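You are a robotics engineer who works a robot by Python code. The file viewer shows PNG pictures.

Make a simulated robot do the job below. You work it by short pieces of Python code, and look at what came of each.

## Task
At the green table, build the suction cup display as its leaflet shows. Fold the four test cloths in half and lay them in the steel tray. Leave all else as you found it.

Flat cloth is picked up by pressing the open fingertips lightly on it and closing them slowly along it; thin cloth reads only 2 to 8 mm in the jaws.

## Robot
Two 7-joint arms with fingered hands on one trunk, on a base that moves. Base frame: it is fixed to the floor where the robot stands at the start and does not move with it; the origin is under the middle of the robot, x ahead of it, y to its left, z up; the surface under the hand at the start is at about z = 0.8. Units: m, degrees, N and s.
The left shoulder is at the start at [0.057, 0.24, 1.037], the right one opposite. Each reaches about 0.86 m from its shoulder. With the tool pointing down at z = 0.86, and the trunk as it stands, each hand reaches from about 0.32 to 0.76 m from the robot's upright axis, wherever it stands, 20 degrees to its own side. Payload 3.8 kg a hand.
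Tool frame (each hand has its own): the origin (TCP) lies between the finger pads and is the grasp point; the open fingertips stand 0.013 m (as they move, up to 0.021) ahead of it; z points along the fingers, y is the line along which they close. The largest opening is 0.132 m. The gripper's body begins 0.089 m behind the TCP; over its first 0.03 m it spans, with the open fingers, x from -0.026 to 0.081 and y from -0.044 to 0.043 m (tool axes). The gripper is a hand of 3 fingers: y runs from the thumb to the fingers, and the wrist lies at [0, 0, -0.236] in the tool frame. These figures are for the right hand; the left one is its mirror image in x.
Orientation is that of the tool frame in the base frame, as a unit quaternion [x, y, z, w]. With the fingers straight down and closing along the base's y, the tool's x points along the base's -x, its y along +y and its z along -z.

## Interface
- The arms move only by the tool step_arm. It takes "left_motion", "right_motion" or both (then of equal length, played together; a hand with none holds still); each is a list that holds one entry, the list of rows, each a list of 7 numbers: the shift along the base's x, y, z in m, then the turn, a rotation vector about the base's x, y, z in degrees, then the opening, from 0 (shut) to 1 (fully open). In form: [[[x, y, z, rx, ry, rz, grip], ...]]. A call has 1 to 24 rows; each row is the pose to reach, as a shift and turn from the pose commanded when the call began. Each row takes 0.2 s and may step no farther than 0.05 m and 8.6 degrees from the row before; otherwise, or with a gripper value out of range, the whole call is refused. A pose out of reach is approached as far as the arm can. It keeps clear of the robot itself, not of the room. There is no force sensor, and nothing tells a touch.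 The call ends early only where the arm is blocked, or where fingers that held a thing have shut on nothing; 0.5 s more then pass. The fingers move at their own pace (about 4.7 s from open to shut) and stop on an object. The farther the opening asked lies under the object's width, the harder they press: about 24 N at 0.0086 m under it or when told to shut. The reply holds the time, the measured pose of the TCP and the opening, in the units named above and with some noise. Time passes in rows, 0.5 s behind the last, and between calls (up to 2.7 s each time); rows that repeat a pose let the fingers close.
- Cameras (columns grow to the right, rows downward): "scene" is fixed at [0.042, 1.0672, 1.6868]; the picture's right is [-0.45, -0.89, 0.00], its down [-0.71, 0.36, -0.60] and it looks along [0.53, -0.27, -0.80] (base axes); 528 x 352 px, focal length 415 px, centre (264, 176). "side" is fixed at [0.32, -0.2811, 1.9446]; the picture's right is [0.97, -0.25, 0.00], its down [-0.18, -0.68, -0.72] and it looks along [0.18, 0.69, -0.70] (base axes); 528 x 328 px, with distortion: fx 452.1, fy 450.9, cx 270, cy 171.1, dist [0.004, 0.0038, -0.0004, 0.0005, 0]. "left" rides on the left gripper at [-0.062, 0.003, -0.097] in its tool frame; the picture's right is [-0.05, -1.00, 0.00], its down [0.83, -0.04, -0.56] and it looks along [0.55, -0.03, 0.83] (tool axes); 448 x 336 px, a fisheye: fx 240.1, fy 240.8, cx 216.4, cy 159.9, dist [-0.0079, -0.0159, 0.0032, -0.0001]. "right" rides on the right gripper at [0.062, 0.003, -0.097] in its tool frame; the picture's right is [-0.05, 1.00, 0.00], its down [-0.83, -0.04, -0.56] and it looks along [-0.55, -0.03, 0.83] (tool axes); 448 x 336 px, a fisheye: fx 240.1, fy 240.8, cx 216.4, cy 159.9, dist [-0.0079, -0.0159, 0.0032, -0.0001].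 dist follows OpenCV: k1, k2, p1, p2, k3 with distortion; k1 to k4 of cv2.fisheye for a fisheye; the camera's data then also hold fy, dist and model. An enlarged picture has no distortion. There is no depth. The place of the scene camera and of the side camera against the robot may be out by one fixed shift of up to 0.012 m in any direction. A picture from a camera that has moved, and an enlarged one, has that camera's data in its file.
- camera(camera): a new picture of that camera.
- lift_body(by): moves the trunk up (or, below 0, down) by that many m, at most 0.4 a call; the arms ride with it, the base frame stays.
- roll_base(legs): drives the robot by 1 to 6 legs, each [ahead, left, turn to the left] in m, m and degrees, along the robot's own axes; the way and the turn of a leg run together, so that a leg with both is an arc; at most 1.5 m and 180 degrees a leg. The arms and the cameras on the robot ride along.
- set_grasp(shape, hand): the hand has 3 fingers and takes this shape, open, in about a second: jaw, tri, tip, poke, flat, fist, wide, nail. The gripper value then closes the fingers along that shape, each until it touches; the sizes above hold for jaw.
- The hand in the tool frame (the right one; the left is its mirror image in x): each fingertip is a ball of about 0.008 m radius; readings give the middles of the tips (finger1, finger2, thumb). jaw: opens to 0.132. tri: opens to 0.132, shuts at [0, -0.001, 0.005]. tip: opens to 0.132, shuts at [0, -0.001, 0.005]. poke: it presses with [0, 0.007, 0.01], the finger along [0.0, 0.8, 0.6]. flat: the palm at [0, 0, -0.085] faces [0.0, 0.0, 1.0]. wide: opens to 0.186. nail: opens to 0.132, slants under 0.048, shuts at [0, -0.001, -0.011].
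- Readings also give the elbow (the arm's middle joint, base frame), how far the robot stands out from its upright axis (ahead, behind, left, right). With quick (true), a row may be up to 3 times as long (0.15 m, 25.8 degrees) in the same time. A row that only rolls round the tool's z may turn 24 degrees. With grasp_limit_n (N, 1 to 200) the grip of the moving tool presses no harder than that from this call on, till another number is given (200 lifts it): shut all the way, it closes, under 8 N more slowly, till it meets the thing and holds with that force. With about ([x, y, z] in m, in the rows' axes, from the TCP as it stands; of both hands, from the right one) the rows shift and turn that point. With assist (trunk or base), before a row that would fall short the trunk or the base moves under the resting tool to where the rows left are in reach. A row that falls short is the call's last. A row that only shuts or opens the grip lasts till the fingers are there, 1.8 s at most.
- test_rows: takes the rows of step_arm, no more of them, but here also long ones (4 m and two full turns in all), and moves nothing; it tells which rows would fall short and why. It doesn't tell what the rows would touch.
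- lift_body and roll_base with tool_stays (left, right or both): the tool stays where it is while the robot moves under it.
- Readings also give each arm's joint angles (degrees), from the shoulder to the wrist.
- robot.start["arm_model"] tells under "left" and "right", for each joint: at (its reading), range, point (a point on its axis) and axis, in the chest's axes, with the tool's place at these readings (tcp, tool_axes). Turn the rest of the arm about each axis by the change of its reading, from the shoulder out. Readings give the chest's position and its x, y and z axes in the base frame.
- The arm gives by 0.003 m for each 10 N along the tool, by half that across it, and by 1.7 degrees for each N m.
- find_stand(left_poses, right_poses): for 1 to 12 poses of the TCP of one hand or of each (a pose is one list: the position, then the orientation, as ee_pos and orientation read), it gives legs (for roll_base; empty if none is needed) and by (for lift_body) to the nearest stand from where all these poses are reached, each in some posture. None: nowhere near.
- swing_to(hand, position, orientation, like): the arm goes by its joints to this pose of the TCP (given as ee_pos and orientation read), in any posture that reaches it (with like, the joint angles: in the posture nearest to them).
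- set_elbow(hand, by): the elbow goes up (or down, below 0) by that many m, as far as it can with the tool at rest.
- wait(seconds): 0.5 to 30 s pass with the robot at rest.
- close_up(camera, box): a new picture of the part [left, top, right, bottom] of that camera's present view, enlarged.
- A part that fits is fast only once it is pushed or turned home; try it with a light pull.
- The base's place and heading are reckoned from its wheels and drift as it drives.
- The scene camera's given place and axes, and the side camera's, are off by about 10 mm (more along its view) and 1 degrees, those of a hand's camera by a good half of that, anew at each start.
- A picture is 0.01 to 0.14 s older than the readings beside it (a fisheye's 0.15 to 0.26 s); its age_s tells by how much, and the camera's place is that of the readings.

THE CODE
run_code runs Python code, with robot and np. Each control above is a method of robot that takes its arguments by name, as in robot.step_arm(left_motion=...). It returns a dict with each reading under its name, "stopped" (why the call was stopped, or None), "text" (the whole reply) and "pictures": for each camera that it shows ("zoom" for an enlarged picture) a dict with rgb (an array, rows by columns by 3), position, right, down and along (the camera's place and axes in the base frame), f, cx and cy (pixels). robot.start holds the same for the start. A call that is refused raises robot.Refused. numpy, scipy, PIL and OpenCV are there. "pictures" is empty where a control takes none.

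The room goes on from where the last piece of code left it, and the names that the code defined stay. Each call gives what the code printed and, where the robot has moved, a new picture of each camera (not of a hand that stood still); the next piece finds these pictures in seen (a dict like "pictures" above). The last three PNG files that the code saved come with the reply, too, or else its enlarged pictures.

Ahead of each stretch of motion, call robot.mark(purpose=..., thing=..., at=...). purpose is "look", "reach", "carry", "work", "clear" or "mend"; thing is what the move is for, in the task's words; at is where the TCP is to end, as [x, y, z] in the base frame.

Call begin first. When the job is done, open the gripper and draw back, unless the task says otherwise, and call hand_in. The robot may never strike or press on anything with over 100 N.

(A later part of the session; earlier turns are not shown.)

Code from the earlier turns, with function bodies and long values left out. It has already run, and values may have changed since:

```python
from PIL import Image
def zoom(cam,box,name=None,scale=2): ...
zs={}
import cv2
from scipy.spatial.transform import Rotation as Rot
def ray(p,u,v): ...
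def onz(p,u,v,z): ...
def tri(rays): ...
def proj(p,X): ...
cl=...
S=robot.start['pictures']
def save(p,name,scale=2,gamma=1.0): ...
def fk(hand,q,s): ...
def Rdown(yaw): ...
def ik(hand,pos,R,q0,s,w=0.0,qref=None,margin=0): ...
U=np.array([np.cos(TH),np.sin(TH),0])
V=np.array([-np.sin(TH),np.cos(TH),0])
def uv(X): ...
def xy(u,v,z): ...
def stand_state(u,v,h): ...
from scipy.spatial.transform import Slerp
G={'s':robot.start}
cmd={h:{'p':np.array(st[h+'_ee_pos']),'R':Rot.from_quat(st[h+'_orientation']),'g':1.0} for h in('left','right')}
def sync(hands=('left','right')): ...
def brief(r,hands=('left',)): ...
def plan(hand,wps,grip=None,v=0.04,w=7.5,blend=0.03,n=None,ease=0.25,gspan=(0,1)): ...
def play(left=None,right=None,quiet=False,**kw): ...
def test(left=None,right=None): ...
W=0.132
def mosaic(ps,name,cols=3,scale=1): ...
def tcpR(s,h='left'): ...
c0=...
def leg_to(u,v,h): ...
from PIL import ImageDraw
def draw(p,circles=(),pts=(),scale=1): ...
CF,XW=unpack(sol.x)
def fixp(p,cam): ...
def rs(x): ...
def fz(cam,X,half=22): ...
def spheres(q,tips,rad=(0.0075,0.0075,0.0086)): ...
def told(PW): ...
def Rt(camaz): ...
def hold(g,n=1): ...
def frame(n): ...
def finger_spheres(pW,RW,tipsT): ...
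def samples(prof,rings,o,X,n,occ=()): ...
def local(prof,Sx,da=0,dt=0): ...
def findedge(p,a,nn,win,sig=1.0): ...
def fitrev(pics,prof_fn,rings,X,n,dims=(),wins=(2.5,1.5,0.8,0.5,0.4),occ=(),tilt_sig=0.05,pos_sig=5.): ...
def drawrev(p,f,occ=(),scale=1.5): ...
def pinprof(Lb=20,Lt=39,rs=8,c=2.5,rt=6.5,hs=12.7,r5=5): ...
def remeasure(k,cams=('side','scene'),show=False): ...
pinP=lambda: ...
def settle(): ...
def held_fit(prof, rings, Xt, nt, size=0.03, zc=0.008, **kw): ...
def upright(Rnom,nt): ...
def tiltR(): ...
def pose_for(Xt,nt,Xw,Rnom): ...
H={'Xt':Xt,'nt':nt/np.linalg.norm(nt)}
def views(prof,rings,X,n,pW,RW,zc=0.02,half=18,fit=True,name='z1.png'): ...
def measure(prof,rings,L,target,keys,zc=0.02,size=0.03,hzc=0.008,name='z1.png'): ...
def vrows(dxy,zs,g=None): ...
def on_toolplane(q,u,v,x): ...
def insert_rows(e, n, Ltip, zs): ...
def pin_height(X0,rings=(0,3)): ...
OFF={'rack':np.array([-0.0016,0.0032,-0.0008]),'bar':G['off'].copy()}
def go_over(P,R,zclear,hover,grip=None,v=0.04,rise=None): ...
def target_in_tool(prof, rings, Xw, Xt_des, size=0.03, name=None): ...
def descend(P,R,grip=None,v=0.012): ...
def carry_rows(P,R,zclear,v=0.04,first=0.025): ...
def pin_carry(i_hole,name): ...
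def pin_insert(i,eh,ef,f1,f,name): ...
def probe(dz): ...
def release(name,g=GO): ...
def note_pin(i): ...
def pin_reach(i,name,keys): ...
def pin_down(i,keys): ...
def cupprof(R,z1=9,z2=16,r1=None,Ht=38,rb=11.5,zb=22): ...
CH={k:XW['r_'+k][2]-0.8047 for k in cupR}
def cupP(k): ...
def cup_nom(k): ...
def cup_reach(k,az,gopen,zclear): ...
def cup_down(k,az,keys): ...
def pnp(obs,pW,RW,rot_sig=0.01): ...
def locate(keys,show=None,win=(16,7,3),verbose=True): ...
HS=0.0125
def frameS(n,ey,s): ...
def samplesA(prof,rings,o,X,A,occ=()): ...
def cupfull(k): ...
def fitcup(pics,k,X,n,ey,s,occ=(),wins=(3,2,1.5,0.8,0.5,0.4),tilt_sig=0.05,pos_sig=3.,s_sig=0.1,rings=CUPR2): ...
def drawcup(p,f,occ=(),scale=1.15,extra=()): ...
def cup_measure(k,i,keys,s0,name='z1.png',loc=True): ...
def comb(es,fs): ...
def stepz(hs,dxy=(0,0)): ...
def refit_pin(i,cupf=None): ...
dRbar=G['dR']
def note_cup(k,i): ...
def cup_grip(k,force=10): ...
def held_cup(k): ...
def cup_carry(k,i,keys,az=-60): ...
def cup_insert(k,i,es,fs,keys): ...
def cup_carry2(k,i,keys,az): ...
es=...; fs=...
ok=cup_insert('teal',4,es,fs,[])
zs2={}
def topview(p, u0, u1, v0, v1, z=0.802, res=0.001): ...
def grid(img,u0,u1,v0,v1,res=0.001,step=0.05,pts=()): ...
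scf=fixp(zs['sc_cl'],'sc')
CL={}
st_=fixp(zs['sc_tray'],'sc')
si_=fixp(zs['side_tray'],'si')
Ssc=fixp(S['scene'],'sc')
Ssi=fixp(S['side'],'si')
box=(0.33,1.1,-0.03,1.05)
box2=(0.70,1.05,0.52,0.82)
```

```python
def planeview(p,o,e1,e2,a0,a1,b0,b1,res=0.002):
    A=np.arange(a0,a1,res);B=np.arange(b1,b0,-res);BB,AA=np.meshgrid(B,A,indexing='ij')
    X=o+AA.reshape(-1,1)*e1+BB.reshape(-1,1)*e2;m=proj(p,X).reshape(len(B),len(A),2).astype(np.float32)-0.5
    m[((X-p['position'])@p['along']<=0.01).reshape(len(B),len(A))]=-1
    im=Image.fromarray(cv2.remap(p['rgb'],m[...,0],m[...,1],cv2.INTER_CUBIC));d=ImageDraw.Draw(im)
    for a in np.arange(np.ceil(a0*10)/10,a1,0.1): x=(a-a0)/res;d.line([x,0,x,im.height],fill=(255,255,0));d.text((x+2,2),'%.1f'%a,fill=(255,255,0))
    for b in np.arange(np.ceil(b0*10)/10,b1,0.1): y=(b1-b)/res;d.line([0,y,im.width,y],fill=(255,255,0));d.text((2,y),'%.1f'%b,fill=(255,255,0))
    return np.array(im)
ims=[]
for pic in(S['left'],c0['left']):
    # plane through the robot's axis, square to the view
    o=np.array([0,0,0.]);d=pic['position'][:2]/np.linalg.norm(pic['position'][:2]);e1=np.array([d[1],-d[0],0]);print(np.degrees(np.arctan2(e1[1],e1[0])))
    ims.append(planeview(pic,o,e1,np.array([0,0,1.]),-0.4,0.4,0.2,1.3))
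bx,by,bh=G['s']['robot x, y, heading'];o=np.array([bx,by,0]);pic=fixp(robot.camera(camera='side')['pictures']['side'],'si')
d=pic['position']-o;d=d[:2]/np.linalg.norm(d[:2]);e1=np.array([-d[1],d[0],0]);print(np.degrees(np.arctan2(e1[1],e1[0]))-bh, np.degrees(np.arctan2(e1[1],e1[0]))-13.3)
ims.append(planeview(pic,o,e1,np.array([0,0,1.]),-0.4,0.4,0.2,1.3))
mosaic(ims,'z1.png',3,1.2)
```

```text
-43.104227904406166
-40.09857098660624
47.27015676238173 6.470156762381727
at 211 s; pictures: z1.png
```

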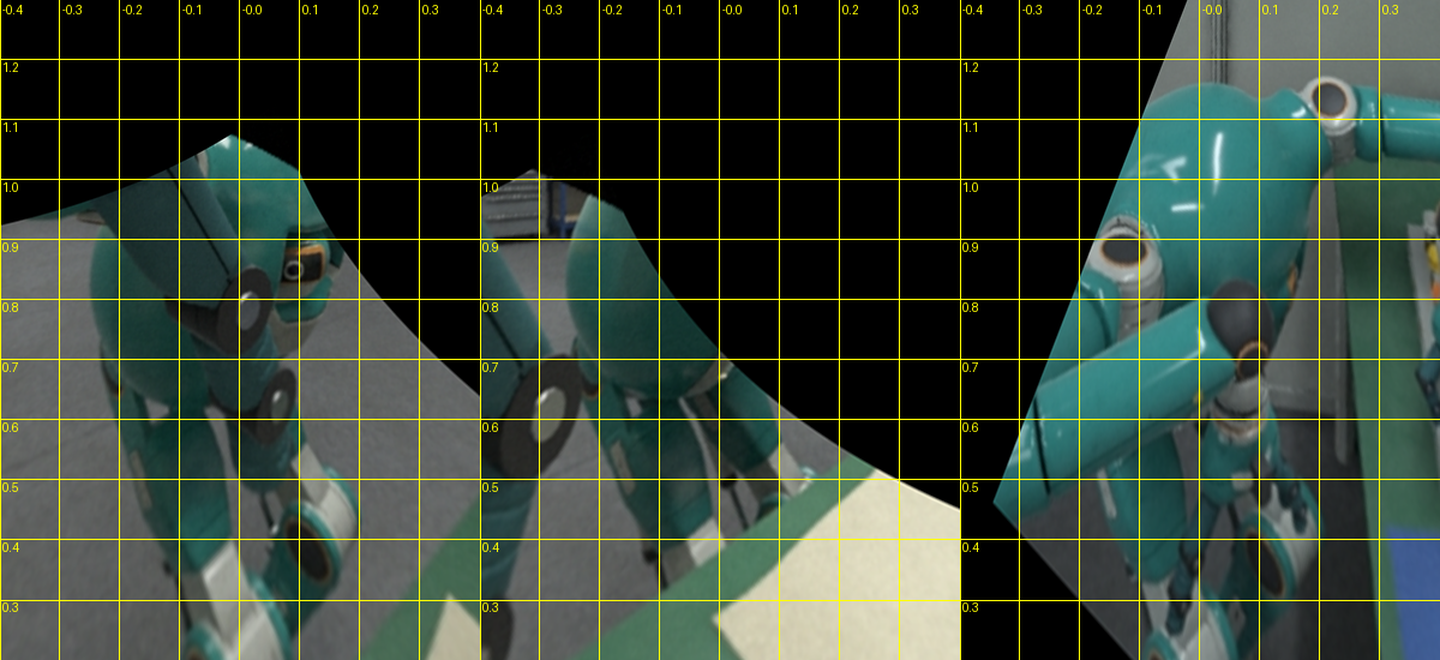

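```python
for px in[(416,229),(430,220),(398,197),(410,205),(437,232)]:
    o,d=ray(S['left'],*px)
    print(px,[ (o+d*(y-o[1])/d[1]).round(3) for y in(0.0,0.03)])
def Rhand(hand,camaz,tilt=0.0):
    # camera azimuth in the table frame; tilt>0 leans the wrist toward the camera side
    R=Rdown(camaz+13.3+(0 if hand=='left' else 180))
    a=np.radians(camaz+13.3);c=np.array([np.cos(a),np.sin(a),0]);return Rot.from_rotvec(np.cross([0,0,1],c)*np.radians(tilt))*R
qL=np.array(G['s']['left_joint angles']);qR=np.array(G['s']['right_joint angles'])
def segdist(a,b,c,d):
    t=np.linspace(0,1,25)[:,None];P=a+(b-a)*t;Q=c+(d-c)*t;return np.min(np.linalg.norm(P[:,None]-Q[None],axis=2))
def pair(stand,PL,PR,tl=0,tr=0,az=0,verbose=True):
    s2=stand_state(*stand)
    a,e1,_=ik('left',xy(*PL),Rhand('left',az,tl),[112,65,-60,80,-80,95,-60],s2,w=0.02)
    b,e2,_=ik('right',xy(*PR),Rhand('right',az+180,tr),[120,65,-65,80,105,-95,-40],s2,w=0.02)
    pa=fk('left',a,s2)[2];pb=fk('right',b,s2)[2]
    dd=min(segdist(pa[4],pa[5],pb[4],pb[5]),segdist(pa[4],pa[5],pb[5],xy(*PR)+[0,0,0.09]),segdist(pb[4],pb[5],pa[5],xy(*PL)+[0,0,0.09]))
    if verbose: print(stand,PL,PR,'L',a.round(0),round(e1,1),'R',b.round(0),round(e2,1),'arms apart %.3f'%dd,'elbows',uv(pa[3]).round(2),uv(pb[3]).round(2))
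    return e1,e2,dd
for h in(-5,-15,-25):
    for vr in(0.62,0.70,0.78):
        for tl,tr in((0,0),(-10,8)):
            es_=[pair((0.175,vr,h),(0.912,v,z),(0.775,v,z),tl,tr,verbose=False) for v,z in((0.745,0.905),(0.67,0.825))]
            print(h,vr,tl,tr,np.round(es_,3).tolist())
```

```text
(416, 229) [array([0.107, 0.   , 0.88 ]), array([0.127, 0.03 , 0.895])]
(430, 220) [array([0.149, 0.   , 0.896]), array([0.166, 0.03 , 0.91 ])]
(398, 197) [array([0.113, 0.   , 0.787]), array([0.133, 0.03 , 0.809])]
(410, 205) [array([0.128, 0.   , 0.83 ]), array([0.147, 0.03 , 0.848])]
(437, 232) [array([0.147, 0.   , 0.927]), array([0.165, 0.03 , 0.939])]
-5 0.62 0 0 [[8.127, 14.513, 0.049], [13.146, 0.017, 0.048]]
-5 0.62 -10 8 [[0.012, 0.063, 0.068], [0.017, 0.007, 0.076]]
-5 0.7 0 0 [[18.796, 0.021, 0.048], [29.247, 0.006, 0.06]]
-5 0.7 -10 8 [[0.029, 0.008, 0.068], [5.908, 0.003, 0.061]]
-5 0.78 0 0 [[34.995, 0.007, 0.06], [50.479, 0.003, 0.068]]
-5 0.78 -10 8 [[11.576, 0.004, 0.06], [28.543, 0.002, 0.069]]
-15 0.62 0 0 [[0.011, 39.343, 0.11], [0.014, 11.457, 0.095]]
-15 0.62 -10 8 [[0.002, 22.436, 0.107], [0.003, 0.033, 0.093]]
-15 0.7 0 0 [[0.023, 14.612, 0.089], [2.503, 0.026, 0.063]]
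-15 0.7 -10 8 [[0.004, 0.05, 0.089], [0.008, 0.01, 0.094]]
-15 0.78 0 0 [[8.559, 0.038, 0.062], [23.248, 0.011, 0.072]]
-15 0.78 -10 8 [[0.012, 0.011, 0.089], [1.033, 0.005, 0.074]]
-25 0.62 0 0 [[0.002, 62.442, 0.138], [0.002, 36.124, 0.14]]
-25 0.62 -10 8 [[0.002, 45.284, 0.13], [0.002, 18.08, 0.123]]
-25 0.7 0 0 [[0.004, 38.973, 0.133], [0.006, 16.692, 0.121]]
-25 0.7 -10 8 [[0.001, 20.701, 0.12], [0.002, 0.065, 0.105]]
-25 0.78 0 0 [[0.01, 20.168, 0.118], [0.038, 2.644, 0.092]]
-25 0.78 -10 8 [[0.002, 1.009, 0.103], [0.005, 0.017, 0.105]]
at 211 s; pictures: none, as the robot has not moved
```

```python
def Rh2(hand,az,fwd=0.,side=0.):
    # line azimuth az (table frame); fwd>0 leans the wrist back toward the robot along the line; side>0 leans it to the left
    R=Rdown(az+13.3);a=np.radians(az+13.3);c=np.array([np.cos(a),np.sin(a),0]);l=np.array([-c[1],c[0],0])
    return Rot.from_rotvec(np.cross([0,0,1],-c*np.radians(fwd)+l*np.radians(side)))*R
def pair2(stand,c,z,sep,tl,tr,az=0):
    s2=stand_state(*stand);d=np.array([np.cos(np.radians(az)),np.sin(np.radians(az))])*sep/2
    PL=xy(c[0]+d[0],c[1]+d[1],z);PR=xy(c[0]-d[0],c[1]-d[1],z);RL=Rh2('left',az,*tl);RR=Rh2('right',az,*tr)
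    a,e1,_=ik('left',PL,RL,[112,65,-60,60,-80,95,-60],s2,w=0.02)
    b,e2,_=ik('right',PR,RR,[120,65,-65,60,105,-95,-40],s2,w=0.02)
    pa=fk('left',a,s2)[2];pb=fk('right',b,s2)[2]
    dd=min(segdist(pa[4],pa[5],pb[4],pb[5]),segdist(pa[4],pa[5],pb[5],PR+RR.apply([0,0,-0.1])),segdist(pb[4],pb[5],pa[5],PL+RL.apply([0,0,-0.1])))
    return round(a[3]),round(e1,1),round(b[3]),round(e2,1),round(dd,3)
for ur in(0.195,):
  for h in(-8,-14,-20):
    for vr in(0.64,0.70):
        for tl,tr in(((0,12),(0,-12)),((5,15),(8,-10)),((0,20),(10,0))):
            print(ur,h,vr,tl,tr,[pair2((ur,vr,h),(0.845,v),z,0.135,tl,tr) for v,z in((0.74,0.91),(0.67,0.825))])
```

```text
0.195 -8 0.64 (0, 12) (0, -12) [(41, np.float64(0.0), 38, np.float64(0.0), np.float64(0.145)), (38, np.float64(0.0), 60, np.float64(0.0), np.float64(0.153))]
0.195 -8 0.64 (5, 15) (8, -10) [(54, np.float64(0.0), 53, np.float64(0.0), np.float64(0.159)), (52, np.float64(0.0), 71, np.float64(0.0), np.float64(0.167))]
0.195 -8 0.64 (0, 20) (10, 0) [(44, np.float64(0.0), 44, np.float64(0.0), np.float64(0.147)), (43, np.float64(0.0), 66, np.float64(0.0), np.float64(0.16))]
0.195 -8 0.7 (0, 12) (0, -12) [(33, np.float64(0.0), 54, np.float64(0.0), np.float64(0.147)), (19, np.float64(0.1), 69, np.float64(0.0), np.float64(0.147))]
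0.195 -8 0.7 (5, 15) (8, -10) [(49, np.float64(0.0), 66, np.float64(0.0), np.float64(0.163)), (43, np.float64(0.0), 79, np.float64(0.0), np.float64(0.167))]
0.195 -8 0.7 (0, 20) (10, 0) [(39, np.float64(0.0), 61, np.float64(0.0), np.float64(0.154)), (32, np.float64(0.0), 76, np.float64(0.0), np.float64(0.16))]
0.195 -14 0.64 (0, 12) (0, -12) [(54, np.float64(0.0), 11, np.float64(4.3), np.float64(0.156)), (53, np.float64(0.0), 47, np.float64(0.0), np.float64(0.159))]
0.195 -14 0.64 (5, 15) (8, -10) [(64, np.float64(0.0), 38, np.float64(0.0), np.float64(0.164)), (64, np.float64(0.0), 61, np.float64(0.0), np.float64(0.17))]
0.195 -14 0.64 (0, 20) (10, 0) [(56, np.float64(0.0), 20, np.float64(0.1), np.float64(0.158)), (56, np.float64(0.0), 56, np.float64(0.0), np.float64(0.17))]
0.195 -14 0.7 (0, 12) (0, -12) [(50, np.float64(0.0), 39, np.float64(0.0), np.float64(0.156)), (45, np.float64(0.0), 58, np.float64(0.0), np.float64(0.16))]
0.195 -14 0.7 (5, 15) (8, -10) [(61, np.float64(0.0), 55, np.float64(0.0), np.float64(0.168)), (57, np.float64(0.0), 70, np.float64(0.0), np.float64(0.172))]
0.195 -14 0.7 (0, 20) (10, 0) [(53, np.float64(0.0), 49, np.float64(0.0), np.float64(0.165)), (50, np.float64(0.0), 67, np.float64(0.0), np.float64(0.173))]
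0.195 -20 0.64 (0, 12) (0, -12) [(64, np.float64(0.0), 11, np.float64(19.0), np.float64(0.171)), (64, np.float64(0.0), 27, np.float64(0.0), np.float64(0.163))]
0.195 -20 0.64 (5, 15) (8, -10) [(72, np.float64(0.0), 11, np.float64(3.9), np.float64(0.17)), (72, np.float64(0.0), 48, np.float64(0.0), np.float64(0.172))]
0.195 -20 0.64 (0, 20) (10, 0) [(65, np.float64(0.0), 11, np.float64(12.9), np.float64(0.174)), (66, np.float64(0.0), 42, np.float64(0.0), np.float64(0.175))]
0.195 -20 0.7 (0, 12) (0, -12) [(61, np.float64(0.0), 11, np.float64(3.4), np.float64(0.164)), (58, np.float64(0.0), 44, np.float64(0.0), np.float64(0.164))]
0.195 -20 0.7 (5, 15) (8, -10) [(70, np.float64(0.0), 41, np.float64(0.0), np.float64(0.17)), (67, np.float64(0.0), 59, np.float64(0.0), np.float64(0.174))]
0.195 -20 0.7 (0, 20) (10, 0) [(63, np.float64(0.0), 31, np.float64(0.0), np.float64(0.171)), (61, np.float64(0.0), 56, np.float64(0.0), np.float64(0.179))]
at 211 s; pictures: none, as the robot has not moved
```

```python
for h in(-14,-25):
  for du in(0.48,0.54,0.60):
    for dv in(0.0,0.08,0.16):
        print(h,du,dv,[pair2((0.717-du,0.434+dv,h),(0.717,0.434),z,0.137,(0,0),(0,0)) for z in(0.814,0.95)])
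```

```text
-14 0.48 0.0 [(99, np.float64(0.0), 99, np.float64(0.0), np.float64(0.135)), (93, np.float64(0.0), 93, np.float64(0.0), np.float64(0.134))]
-14 0.48 0.08 [(88, np.float64(0.0), 108, np.float64(0.0), np.float64(0.135)), (81, np.float64(0.0), 102, np.float64(0.0), np.float64(0.135))]
-14 0.48 0.16 [(71, np.float64(0.0), 115, np.float64(0.0), np.float64(0.135)), (64, np.float64(0.0), 108, np.float64(0.0), np.float64(0.133))]
-14 0.54 0.0 [(84, np.float64(0.0), 84, np.float64(0.0), np.float64(0.127)), (77, np.float64(0.0), 78, np.float64(0.0), np.float64(0.125))]
-14 0.54 0.08 [(71, np.float64(0.0), 94, np.float64(0.0), np.float64(0.128)), (64, np.float64(0.0), 88, np.float64(0.0), np.float64(0.125))]
-14 0.54 0.16 [(51, np.float64(0.0), 100, np.float64(0.0), np.float64(0.124)), (41, np.float64(0.0), 94, np.float64(0.0), np.float64(0.119))]
-14 0.6 0.0 [(64, np.float64(0.0), 66, np.float64(0.0), np.float64(0.112)), (56, np.float64(0.0), 58, np.float64(0.0), np.float64(0.107))]
-14 0.6 0.08 [(48, np.float64(0.0), 77, np.float64(0.0), np.float64(0.111)), (36, np.float64(0.0), 70, np.float64(0.0), np.float64(0.102))]
-14 0.6 0.16 [(11, np.float64(5.9), 84, np.float64(0.0), np.float64(0.088)), (11, np.float64(16.2), 77, np.float64(0.0), np.float64(0.087))]
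-25 0.48 0.0 [(111, np.float64(0.0), 87, np.float64(0.0), np.float64(0.136)), (104, np.float64(0.0), 80, np.float64(0.0), np.float64(0.136))]
-25 0.48 0.08 [(101, np.float64(0.0), 97, np.float64(0.0), np.float64(0.137)), (95, np.float64(0.0), 91, np.float64(0.0), np.float64(0.137))]
-25 0.48 0.16 [(87, np.float64(0.0), 103, np.float64(0.0), np.float64(0.137)), (81, np.float64(0.0), 97, np.float64(0.0), np.float64(0.137))]
-25 0.54 0.0 [(97, np.float64(0.0), 69, np.float64(0.0), np.float64(0.131)), (90, np.float64(0.0), 62, np.float64(0.0), np.float64(0.13))]
-25 0.54 0.08 [(87, np.float64(0.0), 80, np.float64(0.0), np.float64(0.133)), (80, np.float64(0.0), 74, np.float64(0.0), np.float64(0.132))]
-25 0.54 0.16 [(72, np.float64(0.0), 87, np.float64(0.0), np.float64(0.133)), (65, np.float64(0.0), 80, np.float64(0.0), np.float64(0.131))]
-25 0.6 0.0 [(81, np.float64(0.0), 44, np.float64(0.0), np.float64(0.121)), (74, np.float64(0.0), 30, np.float64(0.0), np.float64(0.118))]
-25 0.6 0.08 [(69, np.float64(0.0), 59, np.float64(0.0), np.float64(0.123)), (62, np.float64(0.0), 50, np.float64(0.0), np.float64(0.12))]
-25 0.6 0.16 [(51, np.float64(0.0), 67, np.float64(0.0), np.float64(0.12)), (40, np.float64(0.0), 59, np.float64(0.0), np.float64(0.114))]
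at 211 s; pictures: none, as the robot has not moved
```

```python
def plan2(wps,grip=None,v=0.035,w=7.0,blend=0.02,ease=0.25,n=None,gspan=(0,1)):
    # wps: list of (PL,RL,PR,RR) in the told base frame
    hs=('left','right');K=len(wps)
    Q=[np.r_[cmd['left']['p'],0,0,0,cmd['right']['p'],0,0,0]]
    for PL,RL,PR,RR in wps:
        Q.append(np.r_[PL,(RL*cmd['left']['R'].inv()).as_rotvec(degrees=True),PR,(RR*cmd['right']['R'].inv()).as_rotvec(degrees=True)])
    Q=np.array(Q)
    def cost(D): D=np.atleast_2d(D);return np.max([np.linalg.norm(D[:,0:3],axis=1)/v,np.linalg.norm(D[:,6:9],axis=1)/v,np.linalg.norm(D[:,3:6],axis=1)/w,np.linalg.norm(D[:,9:12],axis=1)/w],0)+1e-6
    Ls=cost(np.diff(Q,axis=0));s=np.r_[0,np.cumsum(Ls)];t=np.linspace(0,s[-1],600)
    X=np.stack([np.interp(t,s,Q[:,k]) for k in range(12)],1)
    if K>1 and blend>0:
        k=max(1,int(min(blend/v,0.8*min(Ls[0],Ls[-1]))/(t[1]-t[0])));Xp=np.r_[2*X[0]-X[k:0:-1],X,2*X[-1]-X[-2:-k-2:-1]]
        X=np.stack([np.convolve(Xp[:,j],np.ones(2*k+1)/(2*k+1),'valid') for j in range(12)],1)
    s=np.r_[0,np.cumsum(cost(np.diff(X,axis=0)))]
    if n is None: n=max(1,int(np.ceil(s[-1]/(1-ease))))
    tt=np.linspace(0,1,401);vel=np.minimum(1,np.minimum(tt,1-tt)/ease) if ease>0 else np.ones_like(tt)
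    pr=np.r_[0,np.cumsum((vel[1:]+vel[:-1])/2)];pr/=pr[-1];f=np.interp(np.arange(1,n+1)/n,tt,pr)*s[-1]
    out={h:[] for h in hs}
    for i,x in enumerate(f):
        y=np.array([np.interp(x,s,X[:,k]) for k in range(12)]);a=np.clip(((i+1)/n-gspan[0])/(gspan[1]-gspan[0]),0,1)
        for j,h in enumerate(hs):
            g0=cmd[h]['g'];g1=g0 if grip is None else grip
            out[h].append([float(z) for z in np.r_[y[6*j:6*j+3]-cmd[h]['p'],y[6*j+3:6*j+6],g0+(g1-g0)*a]])
    return out
OFF2={'left':np.array([-0.003,0.002,-0.001]),'right':np.array([-0.002,0.002,0.0])}
DR2={'left':Rot.from_rotvec([-0.3,-0.5,0.0],degrees=True),'right':Rot.identity()}
def pairpose(c,z,az=0,sep=0.137,tl=(0,0),tr=(0,0)):
    d=np.array([np.cos(np.radians(az)),np.sin(np.radians(az))])*sep/2;out=[]
    for h,sg,t in(('left',1,tl),('right',-1,tr)):
        R=Rh2(h,az,*t);P=xy(c[0]+sg*d[0],c[1]+sg*d[1],z)-R.apply([0,-0.001,0]);out+=[P-OFF2[h],DR2[h].inv()*R]
    return tuple(out)
def as_if(stand,wp):
    # the same poses against the robot, for the base where it stands now
    s2=stand_state(*stand);bx,by,bh=G['s']['robot x, y, heading'];Rn=Rot.from_euler('z',bh,degrees=True)*Rot.from_matrix(s2['R']).inv()
    f=lambda P:np.array([bx,by,0])+Rn.apply(P-s2['o'])
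    return (f(wp[0]),Rn*wp[1],f(wp[2]),Rn*wp[3])
def rawrows(wps,g=0.3):
    out={'left':[],'right':[]}
    for wp in wps:
        for j,h in enumerate(('left','right')):
            out[h].append([float(z) for z in np.r_[wp[2*j]-cmd[h]['p'],(wp[2*j+1]*cmd[h]['R'].inv()).as_rotvec(degrees=True),g]])
    return out
def midline(C):
    far=(C[0]+C[1])/2;near=(C[2]+C[3])/2;d=far-near;return (far+near)/2,np.degrees(np.arctan2(d[1],d[0])),np.linalg.norm(d)
for k in CL: print(k,midline(CL[k]))
TL,TR=(4,14),(6,-11)
cg,azg,_=midline(CL['grey'])
for stand in[(0.19,0.635,-14),(0.19,0.66,-12),(0.185,0.62,-12)]:
    up=(cmd['left']['p']+[0,0,0.06],cmd['left']['R'],cmd['right']['p'],cmd['right']['R'])
    wps=[up]+[as_if(stand,w) for w in[pairpose(cg,0.95,azg),pairpose(cg,0.814,azg),pairpose(cg,0.95,azg),pairpose((0.73,0.62),0.95,0,tl=(2,7),tr=(3,-5)),pairpose((0.82,0.70),0.95,0,tl=TL,tr=TR),pairpose((0.845,0.74),0.905,-1,tl=TL,tr=TR),pairpose((0.845,0.67),0.82,-1,tl=TL,tr=TR),pairpose((0.845,0.67),0.92,-1,tl=TL,tr=TR)]]
    rr=rawrows(wps);print(stand,test(**rr))
```

```text
grey (array([0.7175, 0.4343]), np.float64(-3.431971063390633), np.float64(0.19676327670992186))
blue (array([0.4815, 0.4356]), np.float64(-0.1577389754535789), np.float64(0.1965073522203212))
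red (array([0.7165, 0.1889]), np.float64(-1.323334979261835), np.float64(0.19739882845474577))
cream (array([0.4806, 0.1894]), np.float64(-3.9180273262510883), np.float64(0.19816508789368287))
TEST: ['left hand would fall short: row 2, 4 (row 2: the arm is stretched; short by 0.004 m and 0.0 degrees; another posture of the arm reaches the last pose; with assist the robot looks for a place from which the rows are in reach)']
(0.19, 0.635, -14) False
TEST: ['left hand would fall short: row 2, 3, 4 (row 2: the arm is stretched; short by 0.03 m and 4.0 degrees; another posture of the arm reaches the last pose; with assist the robot looks for a place from which the rows are in reach)']
(0.19, 0.66, -12) False
TEST: ['left hand would fall short: row 2, 4 (row 2: the arm is stretched; short by 0.006 m and 1.0 degrees; another posture of the arm reaches the last pose; with assist the robot looks for a place from which the rows are in reach)']
(0.185, 0.62, -12) False
at 211 s; pictures: scene, side
```

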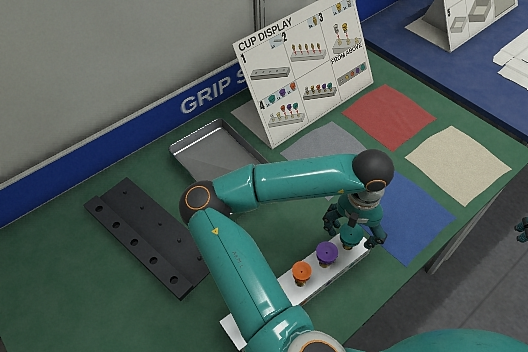

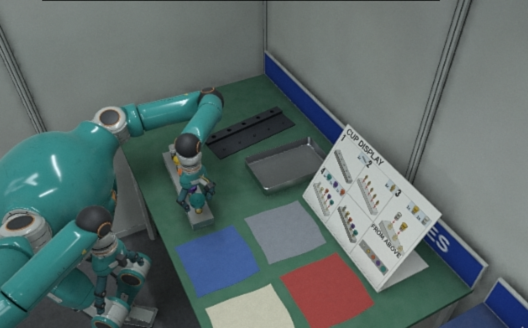

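```python
for stand in[(0.19,0.62,-14),(0.19,0.60,-12),(0.19,0.61,-15),(0.18,0.60,-12)]:
    up=(cmd['left']['p']+[0,0,0.05],cmd['left']['R'],cmd['right']['p'],cmd['right']['R'])
    wps=[up]+[as_if(stand,w) for w in[pairpose(cg,0.90,azg),pairpose(cg,0.814,azg),pairpose(cg,0.87,azg),pairpose(cg,0.95,azg,tl=(2,7),tr=(3,-5)),pairpose((0.73,0.62),0.95,0,tl=(2,7),tr=(3,-5)),pairpose((0.82,0.70),0.95,0,tl=TL,tr=TR),pairpose((0.845,0.74),0.905,-1,tl=TL,tr=TR),pairpose((0.845,0.67),0.82,-1,tl=TL,tr=TR),pairpose((0.845,0.67),0.92,-1,tl=TL,tr=TR)]]
    rr=rawrows(wps);print(stand,test(**rr),pair2(stand,cg,0.814,0.137,(0,0),(0,0),azg),pair2(stand,(0.845,0.74),0.905,0.137,TL,TR,-1))
```

```text
TEST: ['right hand would fall short: row 8 (row 8: the arm is stretched; short by 0.003 m and 0.0 degrees; another posture of the arm reaches the last pose; with assist the robot looks for a place from which the rows are in reach)']
(0.19, 0.62, -14) False (46, np.float64(0.0), 104, np.float64(0.0), np.float64(0.121)) (60, np.float64(0.0), 12, np.float64(0.5), np.float64(0.158))
TEST: ['right hand would fall short: row 8 (row 8: the arm is stretched; short by 0.009 m and 0.0 degrees; another posture of the arm reaches the last pose; with assist the robot looks for a place from which the rows are in reach)']
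(0.19, 0.6, -12) False (49, np.float64(0.0), 106, np.float64(0.0), np.float64(0.121)) (57, np.float64(0.0), 11, np.float64(2.1), np.float64(0.155))
TEST: ['right hand would fall short: row 8 (row 8: the arm is stretched; short by 0.021 m and 0.0 degrees; another posture of the arm reaches the last pose; with assist the robot looks for a place from which the rows are in reach)']
(0.19, 0.61, -15) False (52, np.float64(0.0), 103, np.float64(0.0), np.float64(0.124)) (62, np.float64(0.0), 11, np.float64(6.1), np.float64(0.162))
TEST: ['right hand would fall short: row 8 (row 8: the arm is stretched; short by 0.023 m and 0.0 degrees; another posture of the arm reaches the last pose; with assist the robot looks for a place from which the rows are in reach)']
(0.18, 0.6, -12) False (44, np.float64(0.0), 103, np.float64(0.0), np.float64(0.117)) (52, np.float64(0.0), 11, np.float64(7.2), np.float64(0.155))
at 211 s; pictures: scene, side
```

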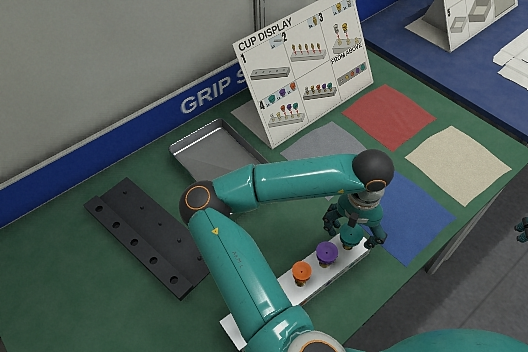

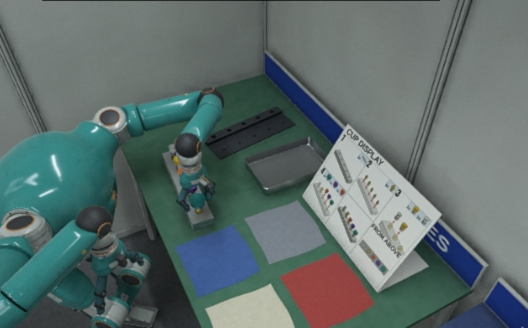

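```python
import inspect
a=robot.camera(camera='scene')['pictures']['scene'];b=robot.camera(camera='side')['pictures']['side']
save(a,'a.png',2);save(b,'b.png',2)
tv=topview(fixp(b,'si'),0.3,1.1,-0.05,1.1)
save(grid(tv,0.3,1.1,-0.05,1.1),'c.png',1)
print(robot.start['text'][:3000])
for k in CL: print(k,np.round(CL[k],4).tolist())
```

```text
t: 0.0
left_ee_pos: [0.3294, 0.4171, 0.994]
left_orientation: [-0.002, 1.0, 0.004, -0.002]
left_width: 0.1319
left_shape: jaw
left_fingertips: [[-0.0116, 0.0742, 0.0052], [0.0113, 0.0736, 0.0043], [-0.0002, -0.0757, 0.0039]]
left_joint angles: [-56.5, 98.4, 113.7, 116.4, -64.0, 107.6, -56.0]
left_elbow: [0.0832, 0.5489, 1.1299]
right_ee_pos: [0.4402, 0.0397, 0.9589]
right_orientation: [0.005, 1.0, 0.0, 0.001]
right_width: 0.1319
right_shape: jaw
right_fingertips: [[0.0115, 0.0734, 0.0045], [-0.0114, 0.0739, 0.0051], [-0.0004, -0.0748, 0.0045]]
right_joint angles: [135.6, 38.7, -71.4, 94.7, 108.8, -97.5, -1.2]
right_elbow: [0.402, -0.253, 1.147]
trunk travel left (down, up): [-0.331, 0.151]
robot x, y, heading: [-0.0031, -0.0003, 0.3]
stands out: [0.49, 0.28, 0.62, 0.32]
chest position: [0.05, 0.0002, 1.0309]
chest axes: [[0.8615, 0.0, -0.5078], [0.0, 1.0, 0.0], [0.5078, 0.0, 0.8615]]
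grey [[0.8201, 0.5254], [0.8113, 0.3315], [0.6144, 0.3426], [0.6242, 0.5378]]
blue [[0.5798, 0.5341], [0.5797, 0.3365], [0.3838, 0.3382], [0.3826, 0.5336]]
red [[0.8168, 0.2847], [0.8135, 0.0885], [0.6164, 0.0933], [0.6192, 0.289]]
cream [[0.5862, 0.2803], [0.5727, 0.0849], [0.3749, 0.0986], [0.3886, 0.2936]]
at 211 s; pictures: a.png, b.png, c.png
```

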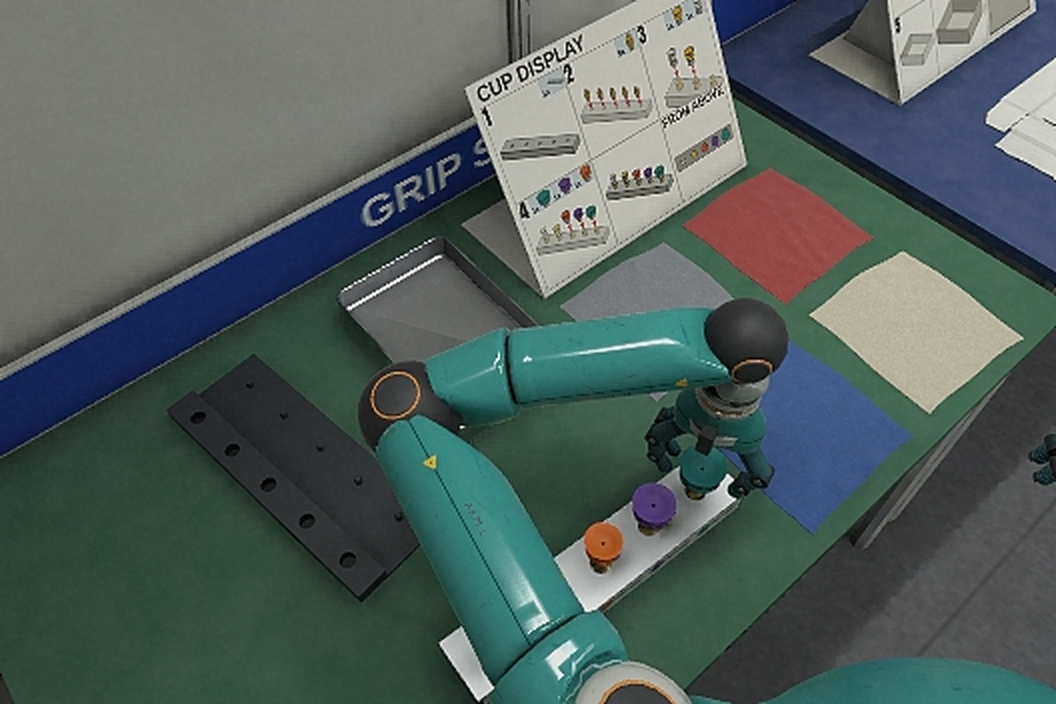

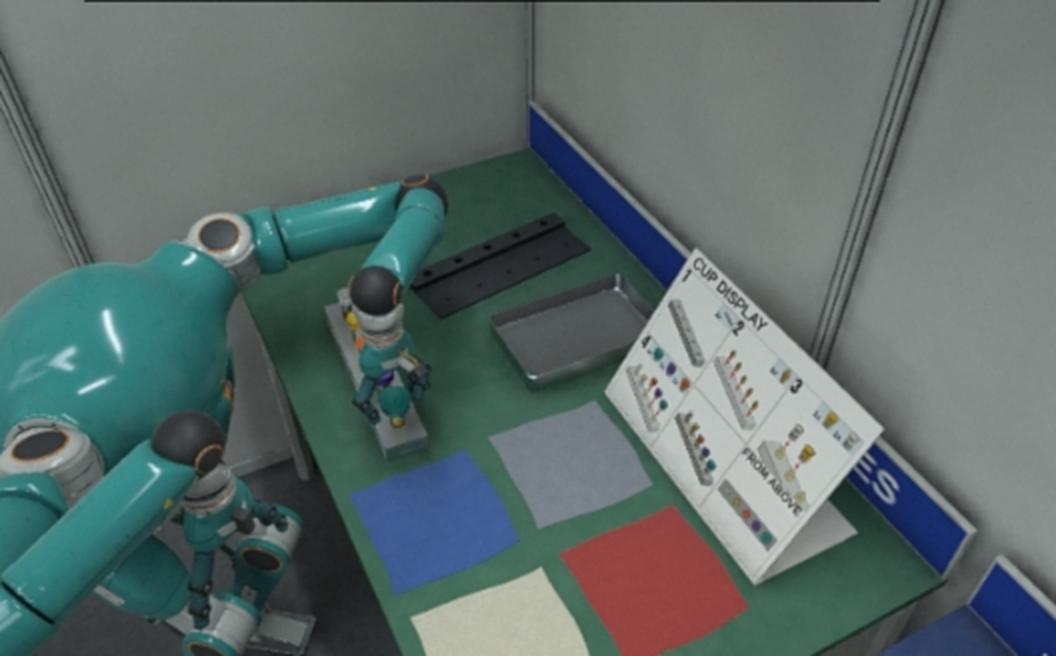

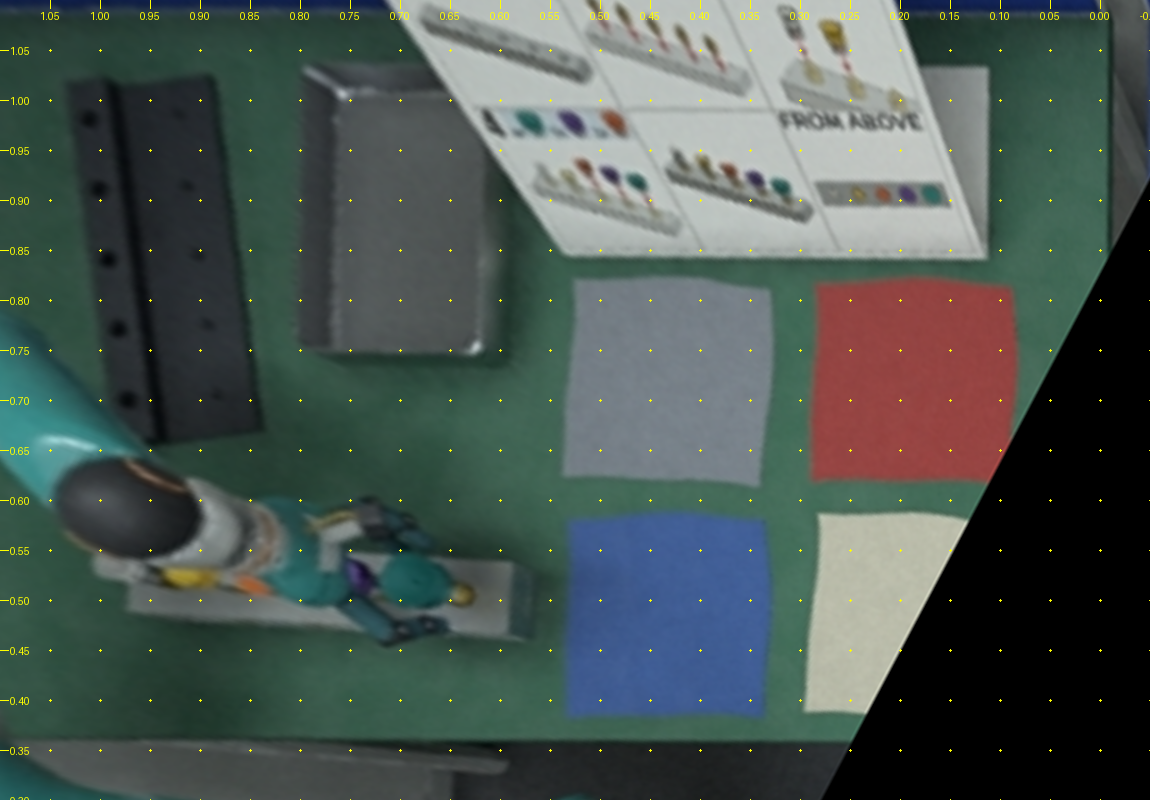

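```python
print(cmd['left'],cmd['right'])
p0=cmd['left']['p'].copy();R0=cmd['left']['R']
tgt=p0+[0,0,0.095]
robot.mark(purpose='clear',thing='teal suction cup',at=[float(x) for x in tgt])
rows=plan('left',[(tgt,R0)],v=0.03)
print(np.round(rows,4))
r=play(left=rows,grasp_limit_n=200)
ims=note_cup('teal',4);mosaic(ims,'a.png',2,1)
```

```text
{'p': array([0.3466, 0.7068, 0.8807]), 'R': Rotation.from_matrix(array([[-0.5151,  0.857 ,  0.0139],
                            [ 0.8571,  0.5152,  0.0006],
                            [-0.0066,  0.0123, -0.9999]])), 'g': 0.46969696969696967} {'p': array([0.1213, 0.3931, 0.98  ]), 'R': Rotation.from_matrix(array([[-0.7939,  0.6081, -0.0006],
                            [ 0.6081,  0.7939, -0.0019],
                            [-0.0006, -0.0019, -1.    ]])), 'g': 1.0}
[[0.     0.     0.0101 0.     0.     0.     0.4697]
 [0.     0.     0.0348 0.     0.     0.     0.4697]
 [0.     0.     0.0602 0.     0.     0.     0.4697]
 [0.     0.     0.0849 0.     0.     0.     0.4697]
 [0.     0.     0.095  0.     0.     0.     0.4697]]
t 212.6 stopped None | left p [0.3469 0.7072 0.9755] (cmd [0.3466 0.7068 0.9757]) z-axis [ 0.012  0.005 -1.   ] w 0.0615 q [128  64 -61 117 -66 103 -35] elbow(uv) [0.65 0.85 1.13] | base [-0.0648, 0.7961, -27.5] chest [-0.0218, 0.7702, 1.031]
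teal rim vs hole [ 0.67 -0.06 59.88] expected z 60.7 [-0.004 -0.002  1.   ] round 0.997 0.92
at 213 s; pictures: scene, left, side, a.png
```

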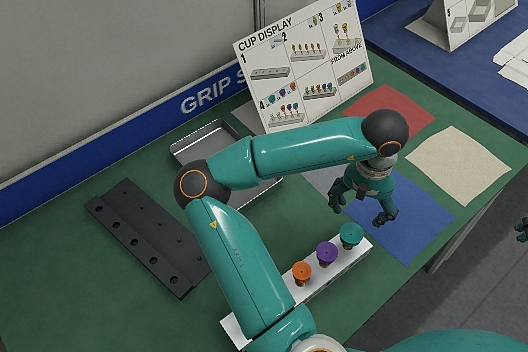

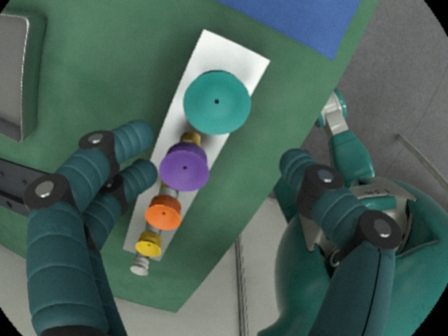

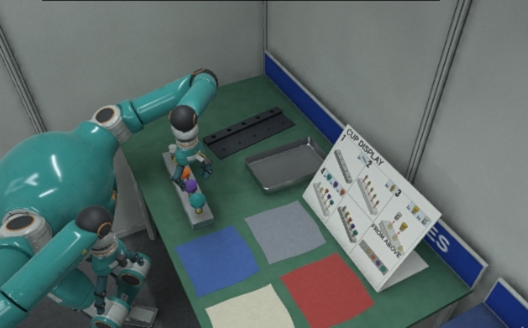

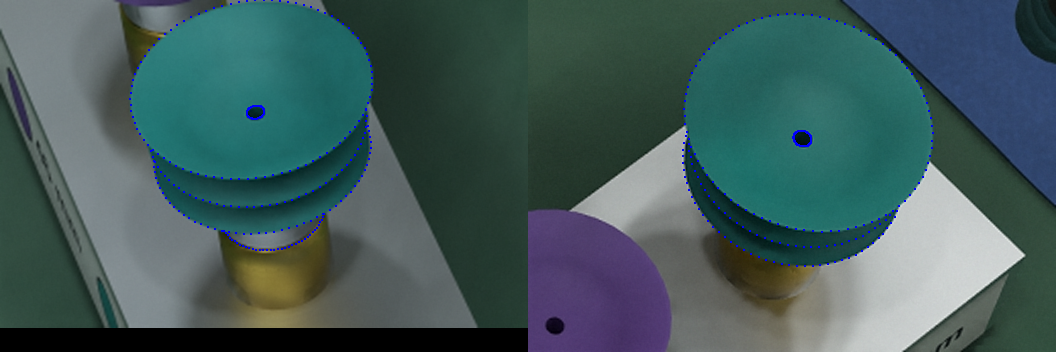

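```python
STAND=(0.19,0.635,-14)
leg=leg_to(*STAND);print(leg)
c,az,L=midline(CL['grey']);print(c,az,L)
robot.mark(purpose='reach',thing='grey test cloth',at=[float(x) for x in xy(c[0],c[1],0.814)])
r=robot.roll_base(legs=[leg]);G['s']=r;sync();brief(r,('left','right'));print(r['text'][:300])
bx,by,bh=r['robot x, y, heading'];print(uv([bx,by,0]),bh-13.3, uv(r['left_ee_pos']),uv(r['right_ee_pos']))
```

```text
[0.13447018407670747, -0.1060926484354936, 26.8]
[0.7175 0.4343] -3.431971063390633 0.19676327670992186
t 214.7 stopped None | left p [0.4466 0.7719 0.975 ] (cmd [0.4466 0.7719 0.975 ]) z-axis [ 0.008  0.012 -1.   ] w 0.0615 q [128  64 -61 117 -66 103 -35] elbow(uv) [0.63 0.93 1.13] | right p [0.3895 0.3897 0.9798] (cmd [0.3895 0.3897 0.9798]) z-axis [-0.    -0.002 -1.   ] w 0.1319 q [ 126  100  -60  131  123 -102  -14] elbow(uv) [0.27 0.08 1.14] | base [0.0398, 0.6579, -0.1] chest [0.0897, 0.6597, 1.0308]
t: 214.7
left_ee_pos: [0.4466, 0.7719, 0.975]
left_orientation: [0.272, 0.962, 0.007, 0.002]
left_width: 0.0615
left_shape: jaw
left_fingertips: [[-0.0114, 0.0391, 0.0059], [0.0116, 0.0385, 0.0058], [0.0008, -0.0404, 0.0049]]
left_joint angles: [127.7, 64.2, -60.8, 117.3, -66.1, 103.4, -35.0]
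left_e
[0.1901 0.6311 0.    ] -13.4 [0.6122 0.6485 0.975 ] [0.4687 0.2896 0.9798]
at 215 s; pictures: scene, right, left, side
```

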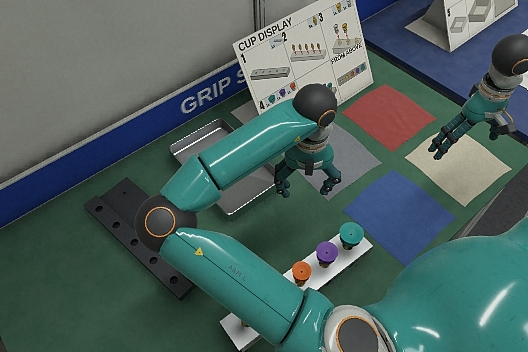

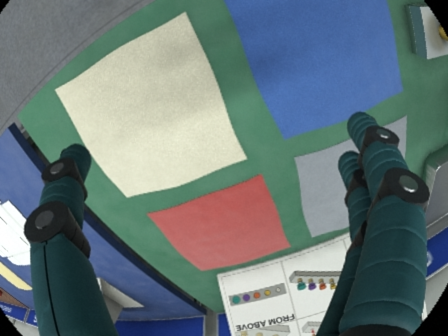

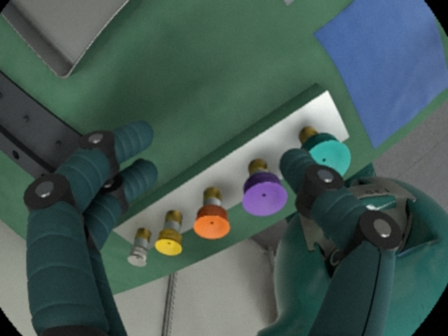

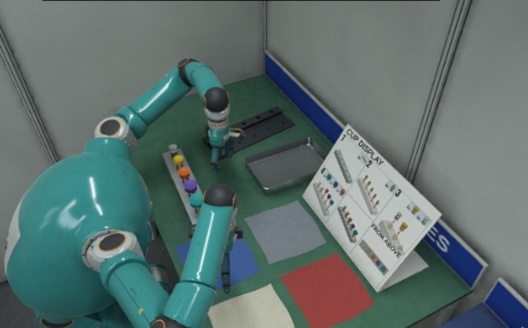

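```python
def tipsW(h,off=np.zeros(3),dR=Rot.identity()):
    p,R=tcpR(G['s'],h);return p+off+(dR*R).apply(np.array(G['s'][h+'_fingertips']))
ims=[];Z={}
for h in('left','right'):
    T=tipsW(h,OFF2[h],DR2[h])
    for cam in('scene','side'):
        q=fz(cam,T.mean(0),44 if h=='left' else 50);Z[h,cam]=q
        ims.append(draw(q,spheres(q,T)))
mosaic(ims,'a.png',2,1.3)
```

```text
at 215 s; pictures: a.png
```

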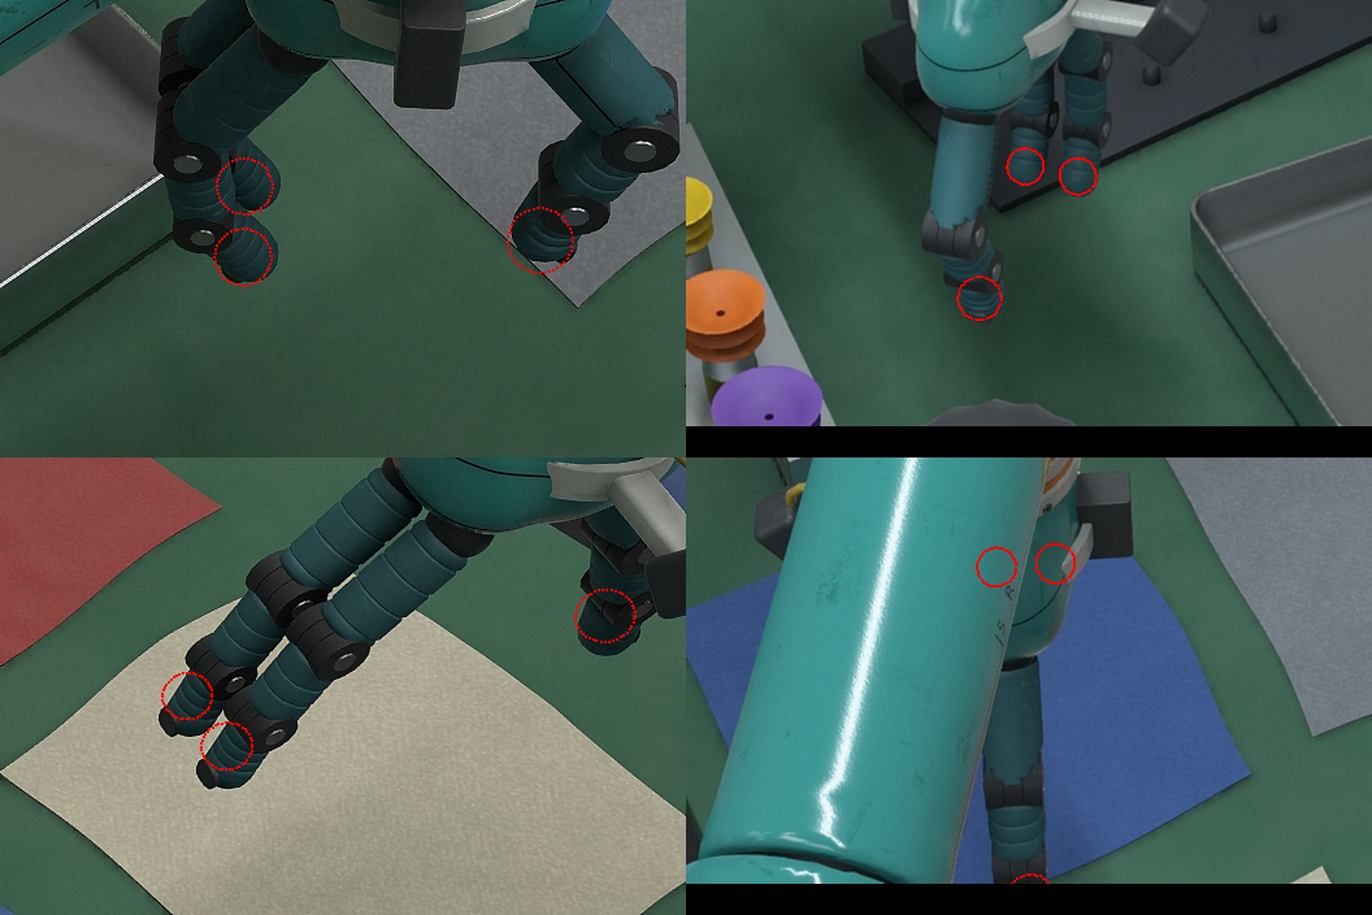

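```python
SL=seen['left'];SR=seen['right']
G['off']=OFF2['left'].copy();G['dR']=DR2['left']
locate(['r_white','r_yellow','r_orange','r_purple','r_teal','c_orange','c_purple','c_teal','c_yellow'],show='a.png')
q=zoom('right',[40,0,260,205],'b.png',2)
q=zoom('right',[140,160,310,285],'c.png',2)
```

```text
locate ['r_white', 'r_yellow', 'r_orange', 'r_purple', 'c_orange', 'c_purple', 'c_yellow'] shift [-1.9  -1.26  0.89] off [-4.9   0.74 -0.11] dR [-0.5  -0.51  0.01] rms 0.50 sd [0.56 0.44 0.66]
at 215 s; pictures: a.png, b.png, c.png
```

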